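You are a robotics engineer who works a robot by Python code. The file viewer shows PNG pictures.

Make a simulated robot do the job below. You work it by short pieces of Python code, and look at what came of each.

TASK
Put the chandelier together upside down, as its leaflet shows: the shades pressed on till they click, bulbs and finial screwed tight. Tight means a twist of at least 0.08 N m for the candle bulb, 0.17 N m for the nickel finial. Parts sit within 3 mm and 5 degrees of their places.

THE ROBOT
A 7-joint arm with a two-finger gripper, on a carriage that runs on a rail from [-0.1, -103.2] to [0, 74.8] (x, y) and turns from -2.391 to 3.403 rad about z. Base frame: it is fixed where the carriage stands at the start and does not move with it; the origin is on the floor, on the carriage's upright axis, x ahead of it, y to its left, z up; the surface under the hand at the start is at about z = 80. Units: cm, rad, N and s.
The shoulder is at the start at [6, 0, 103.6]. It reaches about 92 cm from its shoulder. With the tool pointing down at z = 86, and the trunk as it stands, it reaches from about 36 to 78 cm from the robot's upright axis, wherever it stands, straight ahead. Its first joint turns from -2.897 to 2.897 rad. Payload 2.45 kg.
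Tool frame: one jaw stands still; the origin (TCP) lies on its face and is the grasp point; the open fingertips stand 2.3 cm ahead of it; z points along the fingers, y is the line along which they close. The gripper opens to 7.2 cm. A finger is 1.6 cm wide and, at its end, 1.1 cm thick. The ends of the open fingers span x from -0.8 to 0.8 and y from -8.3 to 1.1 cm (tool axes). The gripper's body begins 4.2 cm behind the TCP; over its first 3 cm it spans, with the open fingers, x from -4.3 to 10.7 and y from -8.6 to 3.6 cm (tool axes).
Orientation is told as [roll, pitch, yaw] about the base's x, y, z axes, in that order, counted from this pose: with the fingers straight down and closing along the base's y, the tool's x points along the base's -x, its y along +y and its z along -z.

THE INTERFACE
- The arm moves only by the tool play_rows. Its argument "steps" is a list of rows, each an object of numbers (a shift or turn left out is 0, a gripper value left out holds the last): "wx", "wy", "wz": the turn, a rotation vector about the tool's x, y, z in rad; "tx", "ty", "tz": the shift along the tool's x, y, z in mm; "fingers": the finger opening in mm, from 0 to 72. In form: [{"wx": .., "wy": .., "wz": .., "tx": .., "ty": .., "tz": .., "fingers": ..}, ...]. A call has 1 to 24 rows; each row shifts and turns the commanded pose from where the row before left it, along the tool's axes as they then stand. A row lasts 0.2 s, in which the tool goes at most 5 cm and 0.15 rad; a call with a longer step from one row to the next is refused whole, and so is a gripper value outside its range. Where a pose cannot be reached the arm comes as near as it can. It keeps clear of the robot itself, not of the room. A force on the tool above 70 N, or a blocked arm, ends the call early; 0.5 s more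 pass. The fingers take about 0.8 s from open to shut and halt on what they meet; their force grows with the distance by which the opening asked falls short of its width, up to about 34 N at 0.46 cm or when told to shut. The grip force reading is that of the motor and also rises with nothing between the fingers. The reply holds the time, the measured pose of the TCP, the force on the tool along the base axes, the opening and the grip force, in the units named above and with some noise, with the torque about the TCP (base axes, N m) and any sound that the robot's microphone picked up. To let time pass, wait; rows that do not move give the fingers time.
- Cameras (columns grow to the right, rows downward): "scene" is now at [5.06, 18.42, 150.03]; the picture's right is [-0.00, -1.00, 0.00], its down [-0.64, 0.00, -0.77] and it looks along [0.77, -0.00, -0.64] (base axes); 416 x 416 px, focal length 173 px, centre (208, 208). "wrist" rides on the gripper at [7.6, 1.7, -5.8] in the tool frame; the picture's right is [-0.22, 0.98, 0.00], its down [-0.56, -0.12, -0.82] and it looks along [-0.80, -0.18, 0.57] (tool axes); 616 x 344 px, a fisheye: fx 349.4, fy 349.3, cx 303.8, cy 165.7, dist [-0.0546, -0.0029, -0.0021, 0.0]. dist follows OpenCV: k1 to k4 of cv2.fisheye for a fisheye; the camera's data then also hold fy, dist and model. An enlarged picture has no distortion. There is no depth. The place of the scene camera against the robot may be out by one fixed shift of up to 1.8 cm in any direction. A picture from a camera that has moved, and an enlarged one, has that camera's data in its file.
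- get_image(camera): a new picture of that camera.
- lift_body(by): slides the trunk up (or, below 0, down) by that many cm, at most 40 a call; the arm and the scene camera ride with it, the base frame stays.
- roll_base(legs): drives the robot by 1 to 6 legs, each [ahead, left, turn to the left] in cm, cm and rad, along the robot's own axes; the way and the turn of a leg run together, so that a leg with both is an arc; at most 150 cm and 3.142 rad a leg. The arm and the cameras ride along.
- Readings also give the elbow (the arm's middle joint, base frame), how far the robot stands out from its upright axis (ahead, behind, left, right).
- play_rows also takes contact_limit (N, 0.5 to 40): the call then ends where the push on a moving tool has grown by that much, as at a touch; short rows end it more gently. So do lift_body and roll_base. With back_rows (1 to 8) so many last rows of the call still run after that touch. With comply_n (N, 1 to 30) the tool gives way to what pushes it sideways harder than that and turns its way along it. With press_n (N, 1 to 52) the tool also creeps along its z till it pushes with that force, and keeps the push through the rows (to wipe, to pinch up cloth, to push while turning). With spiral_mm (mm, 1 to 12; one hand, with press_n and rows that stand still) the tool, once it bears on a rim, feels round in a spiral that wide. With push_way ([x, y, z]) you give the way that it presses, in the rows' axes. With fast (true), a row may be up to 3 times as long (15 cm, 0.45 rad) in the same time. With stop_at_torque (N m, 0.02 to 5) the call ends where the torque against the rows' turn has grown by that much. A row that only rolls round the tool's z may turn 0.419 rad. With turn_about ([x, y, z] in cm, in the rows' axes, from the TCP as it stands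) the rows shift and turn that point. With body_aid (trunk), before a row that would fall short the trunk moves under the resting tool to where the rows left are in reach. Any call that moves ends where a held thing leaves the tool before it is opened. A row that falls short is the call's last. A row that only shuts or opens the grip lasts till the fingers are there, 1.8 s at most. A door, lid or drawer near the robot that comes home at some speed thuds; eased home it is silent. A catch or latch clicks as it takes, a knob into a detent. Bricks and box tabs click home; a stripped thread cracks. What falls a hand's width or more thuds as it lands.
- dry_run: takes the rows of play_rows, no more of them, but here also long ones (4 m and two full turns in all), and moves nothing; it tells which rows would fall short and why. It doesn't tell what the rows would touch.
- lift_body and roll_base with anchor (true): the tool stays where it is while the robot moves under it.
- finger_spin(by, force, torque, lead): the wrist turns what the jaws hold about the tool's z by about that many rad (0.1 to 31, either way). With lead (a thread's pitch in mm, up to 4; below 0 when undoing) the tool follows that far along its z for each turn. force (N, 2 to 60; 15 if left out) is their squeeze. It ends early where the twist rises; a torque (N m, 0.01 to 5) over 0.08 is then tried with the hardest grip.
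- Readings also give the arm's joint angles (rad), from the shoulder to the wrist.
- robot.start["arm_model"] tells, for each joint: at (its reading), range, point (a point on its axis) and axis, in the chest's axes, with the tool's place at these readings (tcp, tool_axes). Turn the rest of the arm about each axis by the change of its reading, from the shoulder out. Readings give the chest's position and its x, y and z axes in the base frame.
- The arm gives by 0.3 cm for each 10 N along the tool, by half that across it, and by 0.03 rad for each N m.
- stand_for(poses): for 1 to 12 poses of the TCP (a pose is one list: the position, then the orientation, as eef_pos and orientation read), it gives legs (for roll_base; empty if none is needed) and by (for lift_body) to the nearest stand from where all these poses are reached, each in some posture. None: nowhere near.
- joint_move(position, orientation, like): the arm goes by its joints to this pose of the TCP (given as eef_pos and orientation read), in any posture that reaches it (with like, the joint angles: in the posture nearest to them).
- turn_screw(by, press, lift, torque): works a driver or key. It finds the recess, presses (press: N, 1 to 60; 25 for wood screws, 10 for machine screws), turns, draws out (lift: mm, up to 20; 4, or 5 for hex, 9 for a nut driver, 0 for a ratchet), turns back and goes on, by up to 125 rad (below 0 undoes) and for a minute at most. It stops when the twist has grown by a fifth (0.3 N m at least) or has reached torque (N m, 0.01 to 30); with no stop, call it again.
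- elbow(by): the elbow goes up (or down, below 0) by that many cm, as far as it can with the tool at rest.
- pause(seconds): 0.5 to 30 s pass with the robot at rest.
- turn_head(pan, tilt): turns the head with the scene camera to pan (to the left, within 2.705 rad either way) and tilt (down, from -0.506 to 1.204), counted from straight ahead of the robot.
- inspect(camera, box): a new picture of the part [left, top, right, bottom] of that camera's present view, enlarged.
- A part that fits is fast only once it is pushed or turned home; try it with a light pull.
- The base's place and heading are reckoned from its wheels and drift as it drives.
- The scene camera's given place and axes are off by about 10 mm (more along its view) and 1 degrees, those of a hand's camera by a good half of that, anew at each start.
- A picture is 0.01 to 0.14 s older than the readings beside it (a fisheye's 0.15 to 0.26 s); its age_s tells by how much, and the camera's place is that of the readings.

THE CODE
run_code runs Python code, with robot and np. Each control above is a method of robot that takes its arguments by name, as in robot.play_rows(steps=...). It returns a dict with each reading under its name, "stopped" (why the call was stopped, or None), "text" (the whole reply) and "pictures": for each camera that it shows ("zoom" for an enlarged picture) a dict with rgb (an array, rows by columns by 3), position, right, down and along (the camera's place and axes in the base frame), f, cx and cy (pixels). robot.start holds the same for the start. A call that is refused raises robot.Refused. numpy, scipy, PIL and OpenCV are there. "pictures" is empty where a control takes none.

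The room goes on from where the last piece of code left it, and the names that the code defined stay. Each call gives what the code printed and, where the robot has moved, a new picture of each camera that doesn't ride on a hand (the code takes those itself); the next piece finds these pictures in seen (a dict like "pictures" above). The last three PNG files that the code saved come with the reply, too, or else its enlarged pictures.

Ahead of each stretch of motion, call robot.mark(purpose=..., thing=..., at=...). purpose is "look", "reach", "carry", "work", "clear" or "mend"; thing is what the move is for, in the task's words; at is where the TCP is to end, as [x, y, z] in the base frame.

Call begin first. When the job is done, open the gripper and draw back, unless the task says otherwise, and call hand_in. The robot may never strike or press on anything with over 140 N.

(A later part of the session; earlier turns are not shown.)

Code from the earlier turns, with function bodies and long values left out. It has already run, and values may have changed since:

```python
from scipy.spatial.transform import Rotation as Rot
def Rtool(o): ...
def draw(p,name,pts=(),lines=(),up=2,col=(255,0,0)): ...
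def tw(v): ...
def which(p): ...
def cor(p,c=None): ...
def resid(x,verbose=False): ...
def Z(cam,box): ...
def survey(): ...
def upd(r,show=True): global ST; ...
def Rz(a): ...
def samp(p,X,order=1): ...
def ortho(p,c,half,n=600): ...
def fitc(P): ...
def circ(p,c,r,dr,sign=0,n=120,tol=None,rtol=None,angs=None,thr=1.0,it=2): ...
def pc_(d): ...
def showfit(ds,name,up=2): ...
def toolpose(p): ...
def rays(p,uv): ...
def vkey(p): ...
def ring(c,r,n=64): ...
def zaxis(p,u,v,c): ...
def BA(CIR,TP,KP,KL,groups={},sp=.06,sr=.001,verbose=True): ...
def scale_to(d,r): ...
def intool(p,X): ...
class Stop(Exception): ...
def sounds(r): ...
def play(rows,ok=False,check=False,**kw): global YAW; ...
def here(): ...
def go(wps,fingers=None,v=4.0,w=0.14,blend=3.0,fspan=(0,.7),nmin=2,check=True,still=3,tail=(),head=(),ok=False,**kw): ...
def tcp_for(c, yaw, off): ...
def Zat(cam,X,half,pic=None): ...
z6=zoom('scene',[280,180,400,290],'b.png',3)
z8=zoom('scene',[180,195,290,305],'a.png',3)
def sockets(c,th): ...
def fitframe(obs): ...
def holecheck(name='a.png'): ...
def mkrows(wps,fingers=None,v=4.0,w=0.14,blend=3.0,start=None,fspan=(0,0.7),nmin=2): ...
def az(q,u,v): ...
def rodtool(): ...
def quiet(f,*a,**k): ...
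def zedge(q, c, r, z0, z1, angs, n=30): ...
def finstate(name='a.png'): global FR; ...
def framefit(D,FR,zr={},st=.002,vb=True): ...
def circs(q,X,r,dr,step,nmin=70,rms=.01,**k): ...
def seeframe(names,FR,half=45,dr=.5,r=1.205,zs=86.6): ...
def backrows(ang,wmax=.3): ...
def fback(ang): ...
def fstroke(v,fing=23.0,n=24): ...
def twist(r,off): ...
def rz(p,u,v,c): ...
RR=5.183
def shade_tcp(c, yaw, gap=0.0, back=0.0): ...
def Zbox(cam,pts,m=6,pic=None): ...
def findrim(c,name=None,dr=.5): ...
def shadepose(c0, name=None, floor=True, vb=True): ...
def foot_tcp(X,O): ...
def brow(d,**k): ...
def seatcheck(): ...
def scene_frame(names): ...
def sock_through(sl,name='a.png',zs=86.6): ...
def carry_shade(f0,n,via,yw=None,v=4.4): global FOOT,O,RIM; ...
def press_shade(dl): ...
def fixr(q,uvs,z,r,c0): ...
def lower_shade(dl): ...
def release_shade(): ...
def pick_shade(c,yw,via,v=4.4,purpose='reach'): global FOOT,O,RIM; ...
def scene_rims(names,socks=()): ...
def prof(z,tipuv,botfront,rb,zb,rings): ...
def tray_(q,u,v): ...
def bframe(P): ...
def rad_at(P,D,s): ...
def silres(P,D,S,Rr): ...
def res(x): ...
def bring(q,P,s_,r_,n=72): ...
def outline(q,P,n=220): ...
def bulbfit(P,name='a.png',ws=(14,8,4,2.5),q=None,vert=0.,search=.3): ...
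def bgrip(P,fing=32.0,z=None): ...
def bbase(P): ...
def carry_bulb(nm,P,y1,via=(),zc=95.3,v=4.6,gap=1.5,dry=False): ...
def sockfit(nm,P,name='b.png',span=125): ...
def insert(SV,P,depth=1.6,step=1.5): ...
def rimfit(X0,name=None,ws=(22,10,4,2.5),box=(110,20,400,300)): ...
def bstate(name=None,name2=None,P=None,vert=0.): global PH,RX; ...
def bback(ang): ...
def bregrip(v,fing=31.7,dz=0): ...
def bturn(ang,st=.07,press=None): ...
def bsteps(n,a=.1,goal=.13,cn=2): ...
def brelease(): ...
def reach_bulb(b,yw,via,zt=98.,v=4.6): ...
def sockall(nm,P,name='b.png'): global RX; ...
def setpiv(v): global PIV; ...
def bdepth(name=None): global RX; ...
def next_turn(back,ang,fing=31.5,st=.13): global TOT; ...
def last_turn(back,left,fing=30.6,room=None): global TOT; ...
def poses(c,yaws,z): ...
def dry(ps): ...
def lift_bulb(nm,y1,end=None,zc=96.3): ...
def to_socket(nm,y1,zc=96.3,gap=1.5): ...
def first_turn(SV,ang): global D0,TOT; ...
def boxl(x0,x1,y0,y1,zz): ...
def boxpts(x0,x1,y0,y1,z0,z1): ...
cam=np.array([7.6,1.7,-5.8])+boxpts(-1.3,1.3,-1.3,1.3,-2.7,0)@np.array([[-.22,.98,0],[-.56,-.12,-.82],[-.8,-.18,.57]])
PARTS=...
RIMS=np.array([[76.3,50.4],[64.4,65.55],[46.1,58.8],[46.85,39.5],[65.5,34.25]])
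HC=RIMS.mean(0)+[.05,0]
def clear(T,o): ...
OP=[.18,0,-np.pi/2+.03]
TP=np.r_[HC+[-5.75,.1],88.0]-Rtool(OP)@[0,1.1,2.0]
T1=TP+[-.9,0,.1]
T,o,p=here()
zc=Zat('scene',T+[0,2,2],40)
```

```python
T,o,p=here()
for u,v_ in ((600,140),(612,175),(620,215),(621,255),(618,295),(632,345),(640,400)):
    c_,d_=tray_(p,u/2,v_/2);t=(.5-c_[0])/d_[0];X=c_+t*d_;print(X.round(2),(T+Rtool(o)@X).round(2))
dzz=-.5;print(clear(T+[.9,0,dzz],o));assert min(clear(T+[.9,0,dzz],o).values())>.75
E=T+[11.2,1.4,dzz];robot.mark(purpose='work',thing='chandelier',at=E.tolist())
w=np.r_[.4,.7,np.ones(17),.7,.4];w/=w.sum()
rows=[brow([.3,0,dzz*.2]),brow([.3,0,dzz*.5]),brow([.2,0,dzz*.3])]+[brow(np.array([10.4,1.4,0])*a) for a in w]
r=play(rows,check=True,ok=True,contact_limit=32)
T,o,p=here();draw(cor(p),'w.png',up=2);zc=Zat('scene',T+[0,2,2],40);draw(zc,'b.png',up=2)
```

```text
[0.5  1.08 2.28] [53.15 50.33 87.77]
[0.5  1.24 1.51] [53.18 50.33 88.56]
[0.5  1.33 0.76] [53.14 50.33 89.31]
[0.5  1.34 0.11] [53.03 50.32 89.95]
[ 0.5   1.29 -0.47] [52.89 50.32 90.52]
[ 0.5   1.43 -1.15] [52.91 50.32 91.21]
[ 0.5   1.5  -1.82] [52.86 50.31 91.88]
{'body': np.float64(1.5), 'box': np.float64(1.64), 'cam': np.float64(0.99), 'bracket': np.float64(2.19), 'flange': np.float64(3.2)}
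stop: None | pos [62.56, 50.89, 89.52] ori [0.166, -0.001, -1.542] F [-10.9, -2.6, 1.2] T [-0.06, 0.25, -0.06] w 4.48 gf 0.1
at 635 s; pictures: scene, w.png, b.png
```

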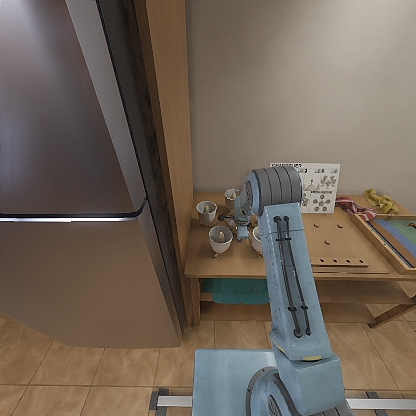

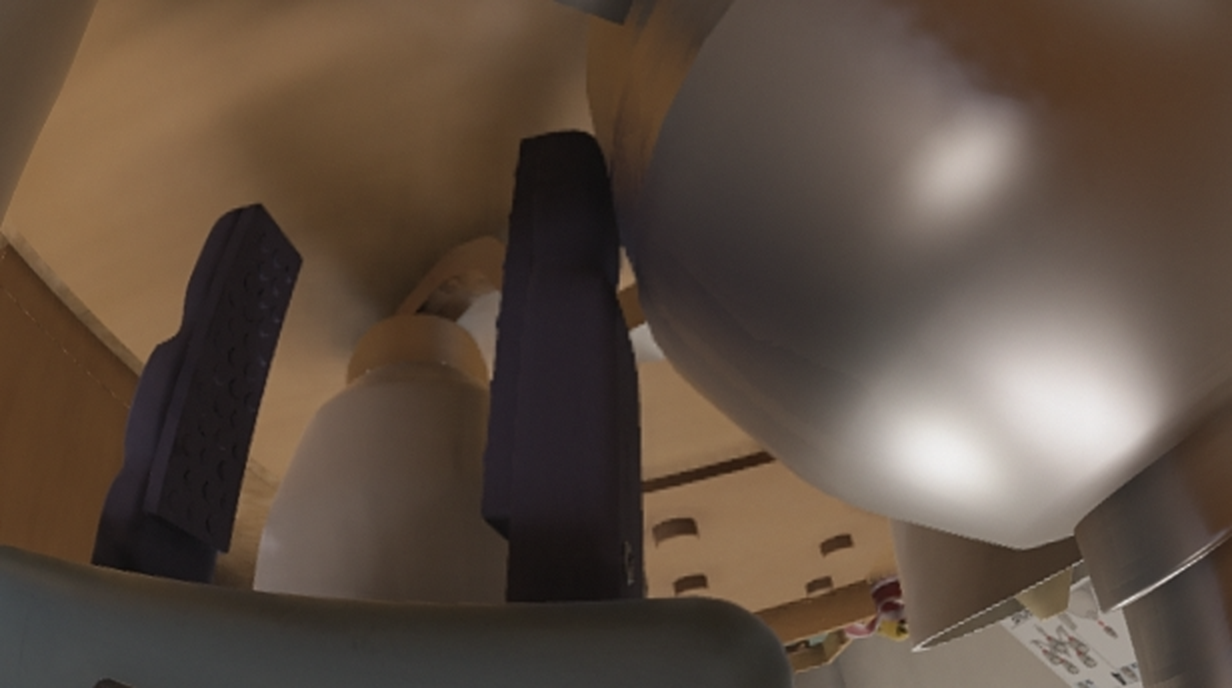

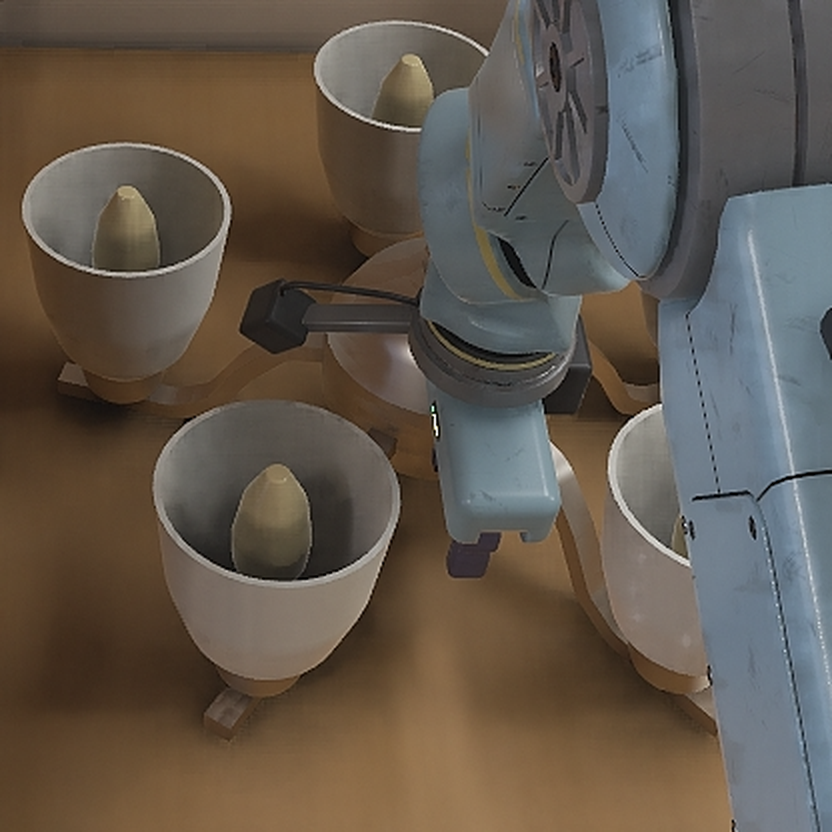

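```python
T,o,_=here();E=[52,28,110];robot.mark(purpose='clear',thing='chandelier',at=E)
r=go([(T+[-.6,0,.4],None),(T+[-.8,0,2.5],None),(np.r_[T[:2]+[-.8,0],103.],None),(E,[0,0,-1.0])],fingers=72,fspan=(.45,.7),v=4.,w=.147,blend=1.5,still=2,head=[brow([-.2,0,0])])
zf=Z('scene',[185,180,285,270]);draw(zf,'a.png',up=3)
zl=Z('scene',[265,158,340,215]);draw(zl,'b.png',up=2)
```

```text
stop: None | pos [52.12, 28.08, 109.65] ori [0.006, -0.005, -0.994] F [-0.8, 0.6, -0.8] T [0.0, 0.04, 0.01] w 7.15 gf 0.1
   at [ 52.199  27.982 109.847] [ 0.008 -0.005 -0.996] q [0.264, 0.41, -0.195, 1.648, -0.264, 1.278, 0.157] rows 16 t 638.3
at 638 s; pictures: scene, a.png, b.png
```

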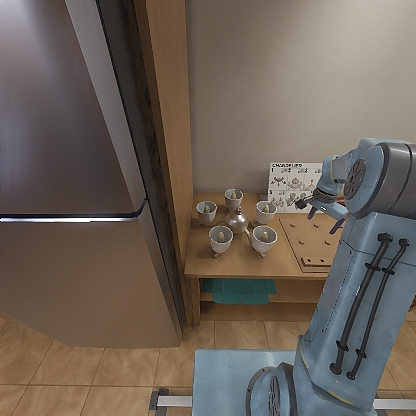

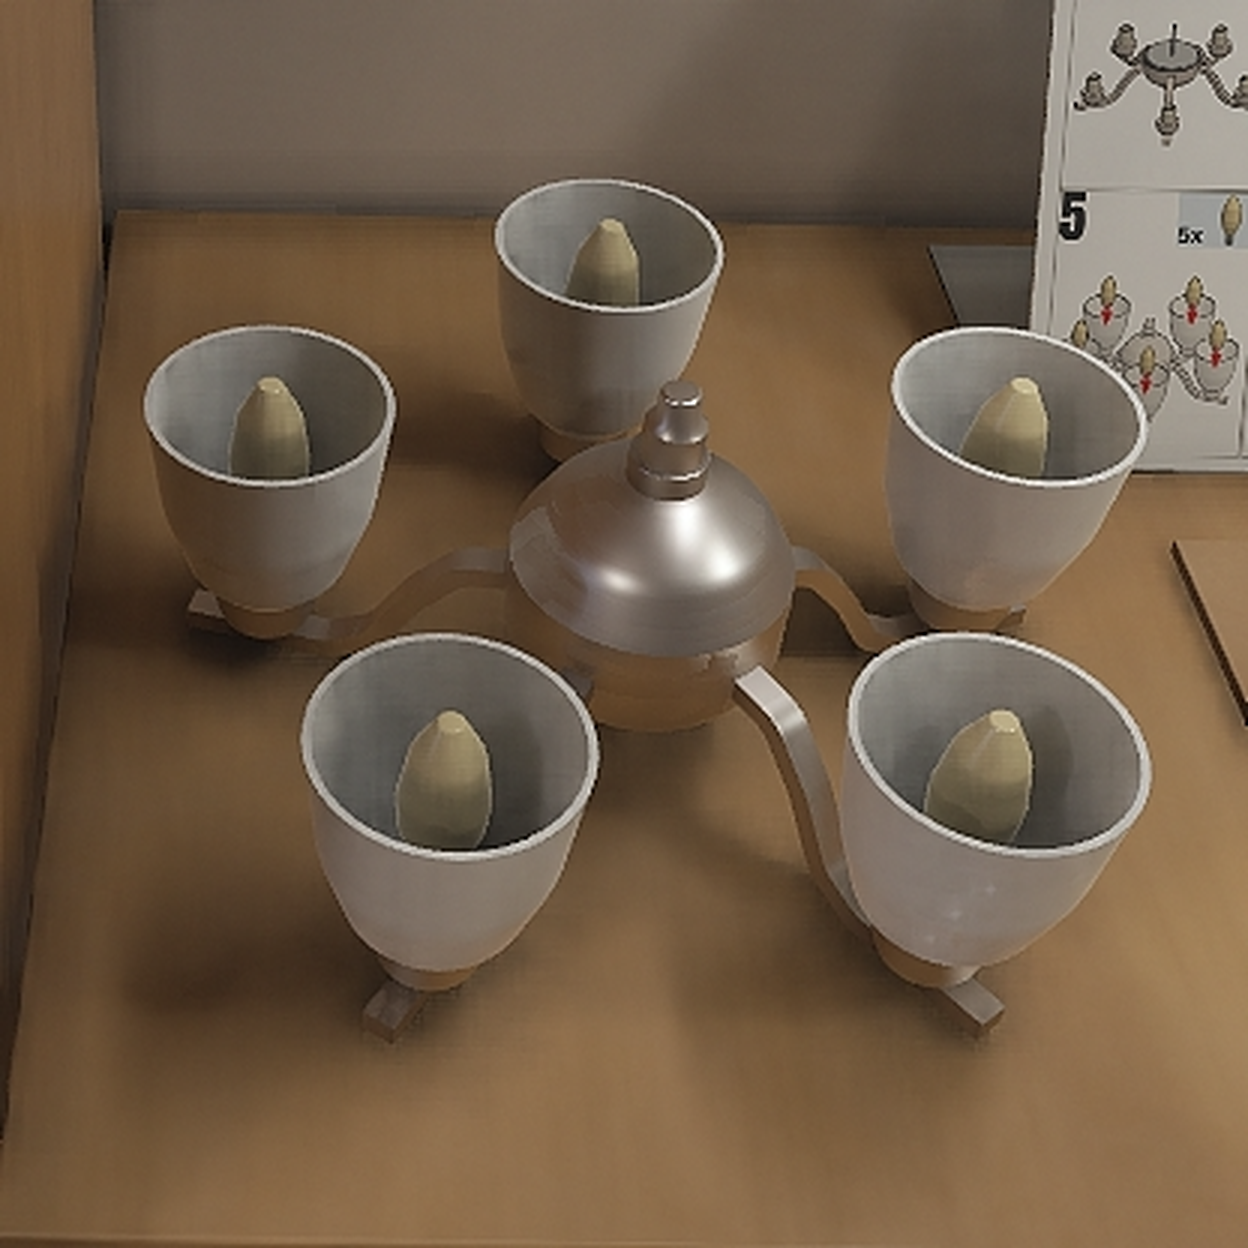

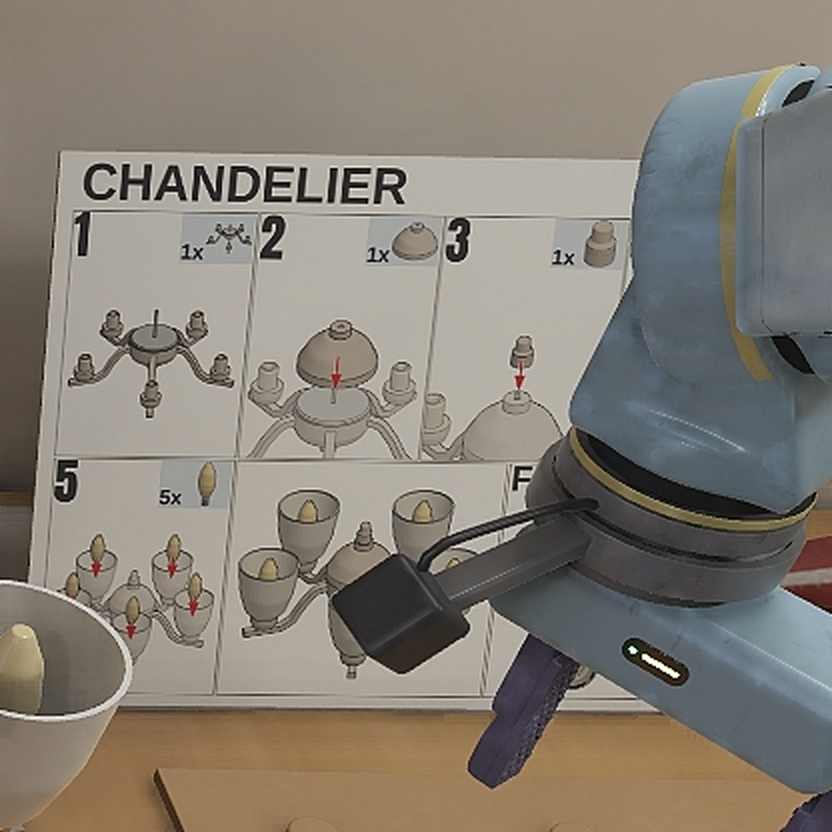

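```python
S=sockets([70.0,50.9],.02);obs={}
for n,tip in dict(F=(611,226),L=(270,386),NL=(450,722),NR=(1003,721),R=(1022,386)).items():
    c=S[n]+[0,0,6.83];qq=Zat('scene',c,16);dd=circs(qq,c,RR,.5,.5,sign=-1,rtol=.12,rms=.03);obs[n]=dd['c'];X=zaxis(zf,tip[0]/3,tip[1]/3,dd['c'])
    print(n,'rim',dd['c'].round(2),'r',round(dd['r'],3),'n',dd['n'],'tip above rim',round(X[2]-dd['c'][2],2),'tip off axis',round(np.linalg.norm(X[:2]-dd['c'][:2]),2))
x,e=fitframe(obs);print('frame',x,'residual',e,'from start',np.hypot(x[0]-71.8,x[1]-53.05),'finial top',zaxis(zf,681/3,391/3,x[:2]))
```

```text
F rim [86.58 51.03 93.43] r 5.192 n 118 tip above rim 0.94 tip off axis 0.02
L rim [74.72 66.37 93.43] r 5.189 n 118 tip above rim 0.89 tip off axis 0.02
NL rim [56.47 59.84 93.43] r 5.191 n 118 tip above rim 0.97 tip off axis 0.06
NR rim [57.05 40.47 93.43] r 5.191 n 120 tip above rim 0.92 tip off axis 0.03
R rim [75.66 35.02 93.43] r 5.192 n 117 tip above rim 0.92 tip off axis 0.08
frame [70.095 50.547  0.03 ] residual 0.01475873989512877 from start 3.0288356676958914 finial top [70.107 50.597 98.285]
at 638 s; pictures: 1253_zoom.png, 1255_zoom.png, 1257_zoom.png
```

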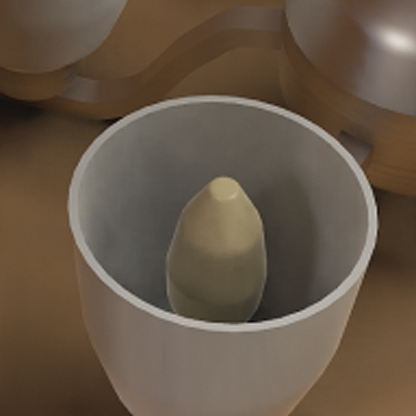

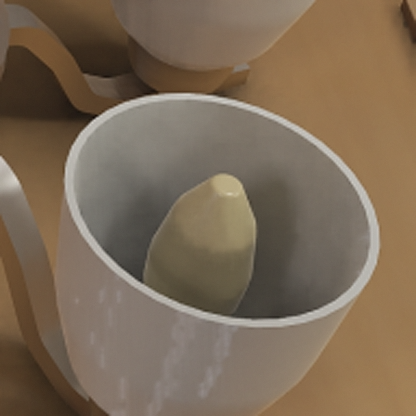

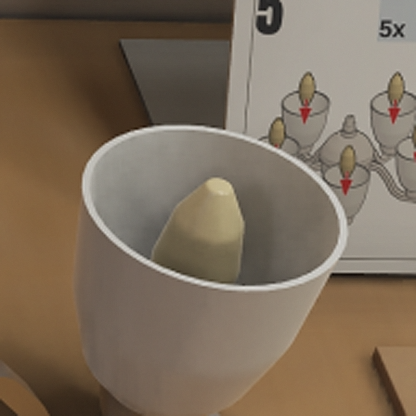

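Request:
hand_in()

```text
Handed in.
```

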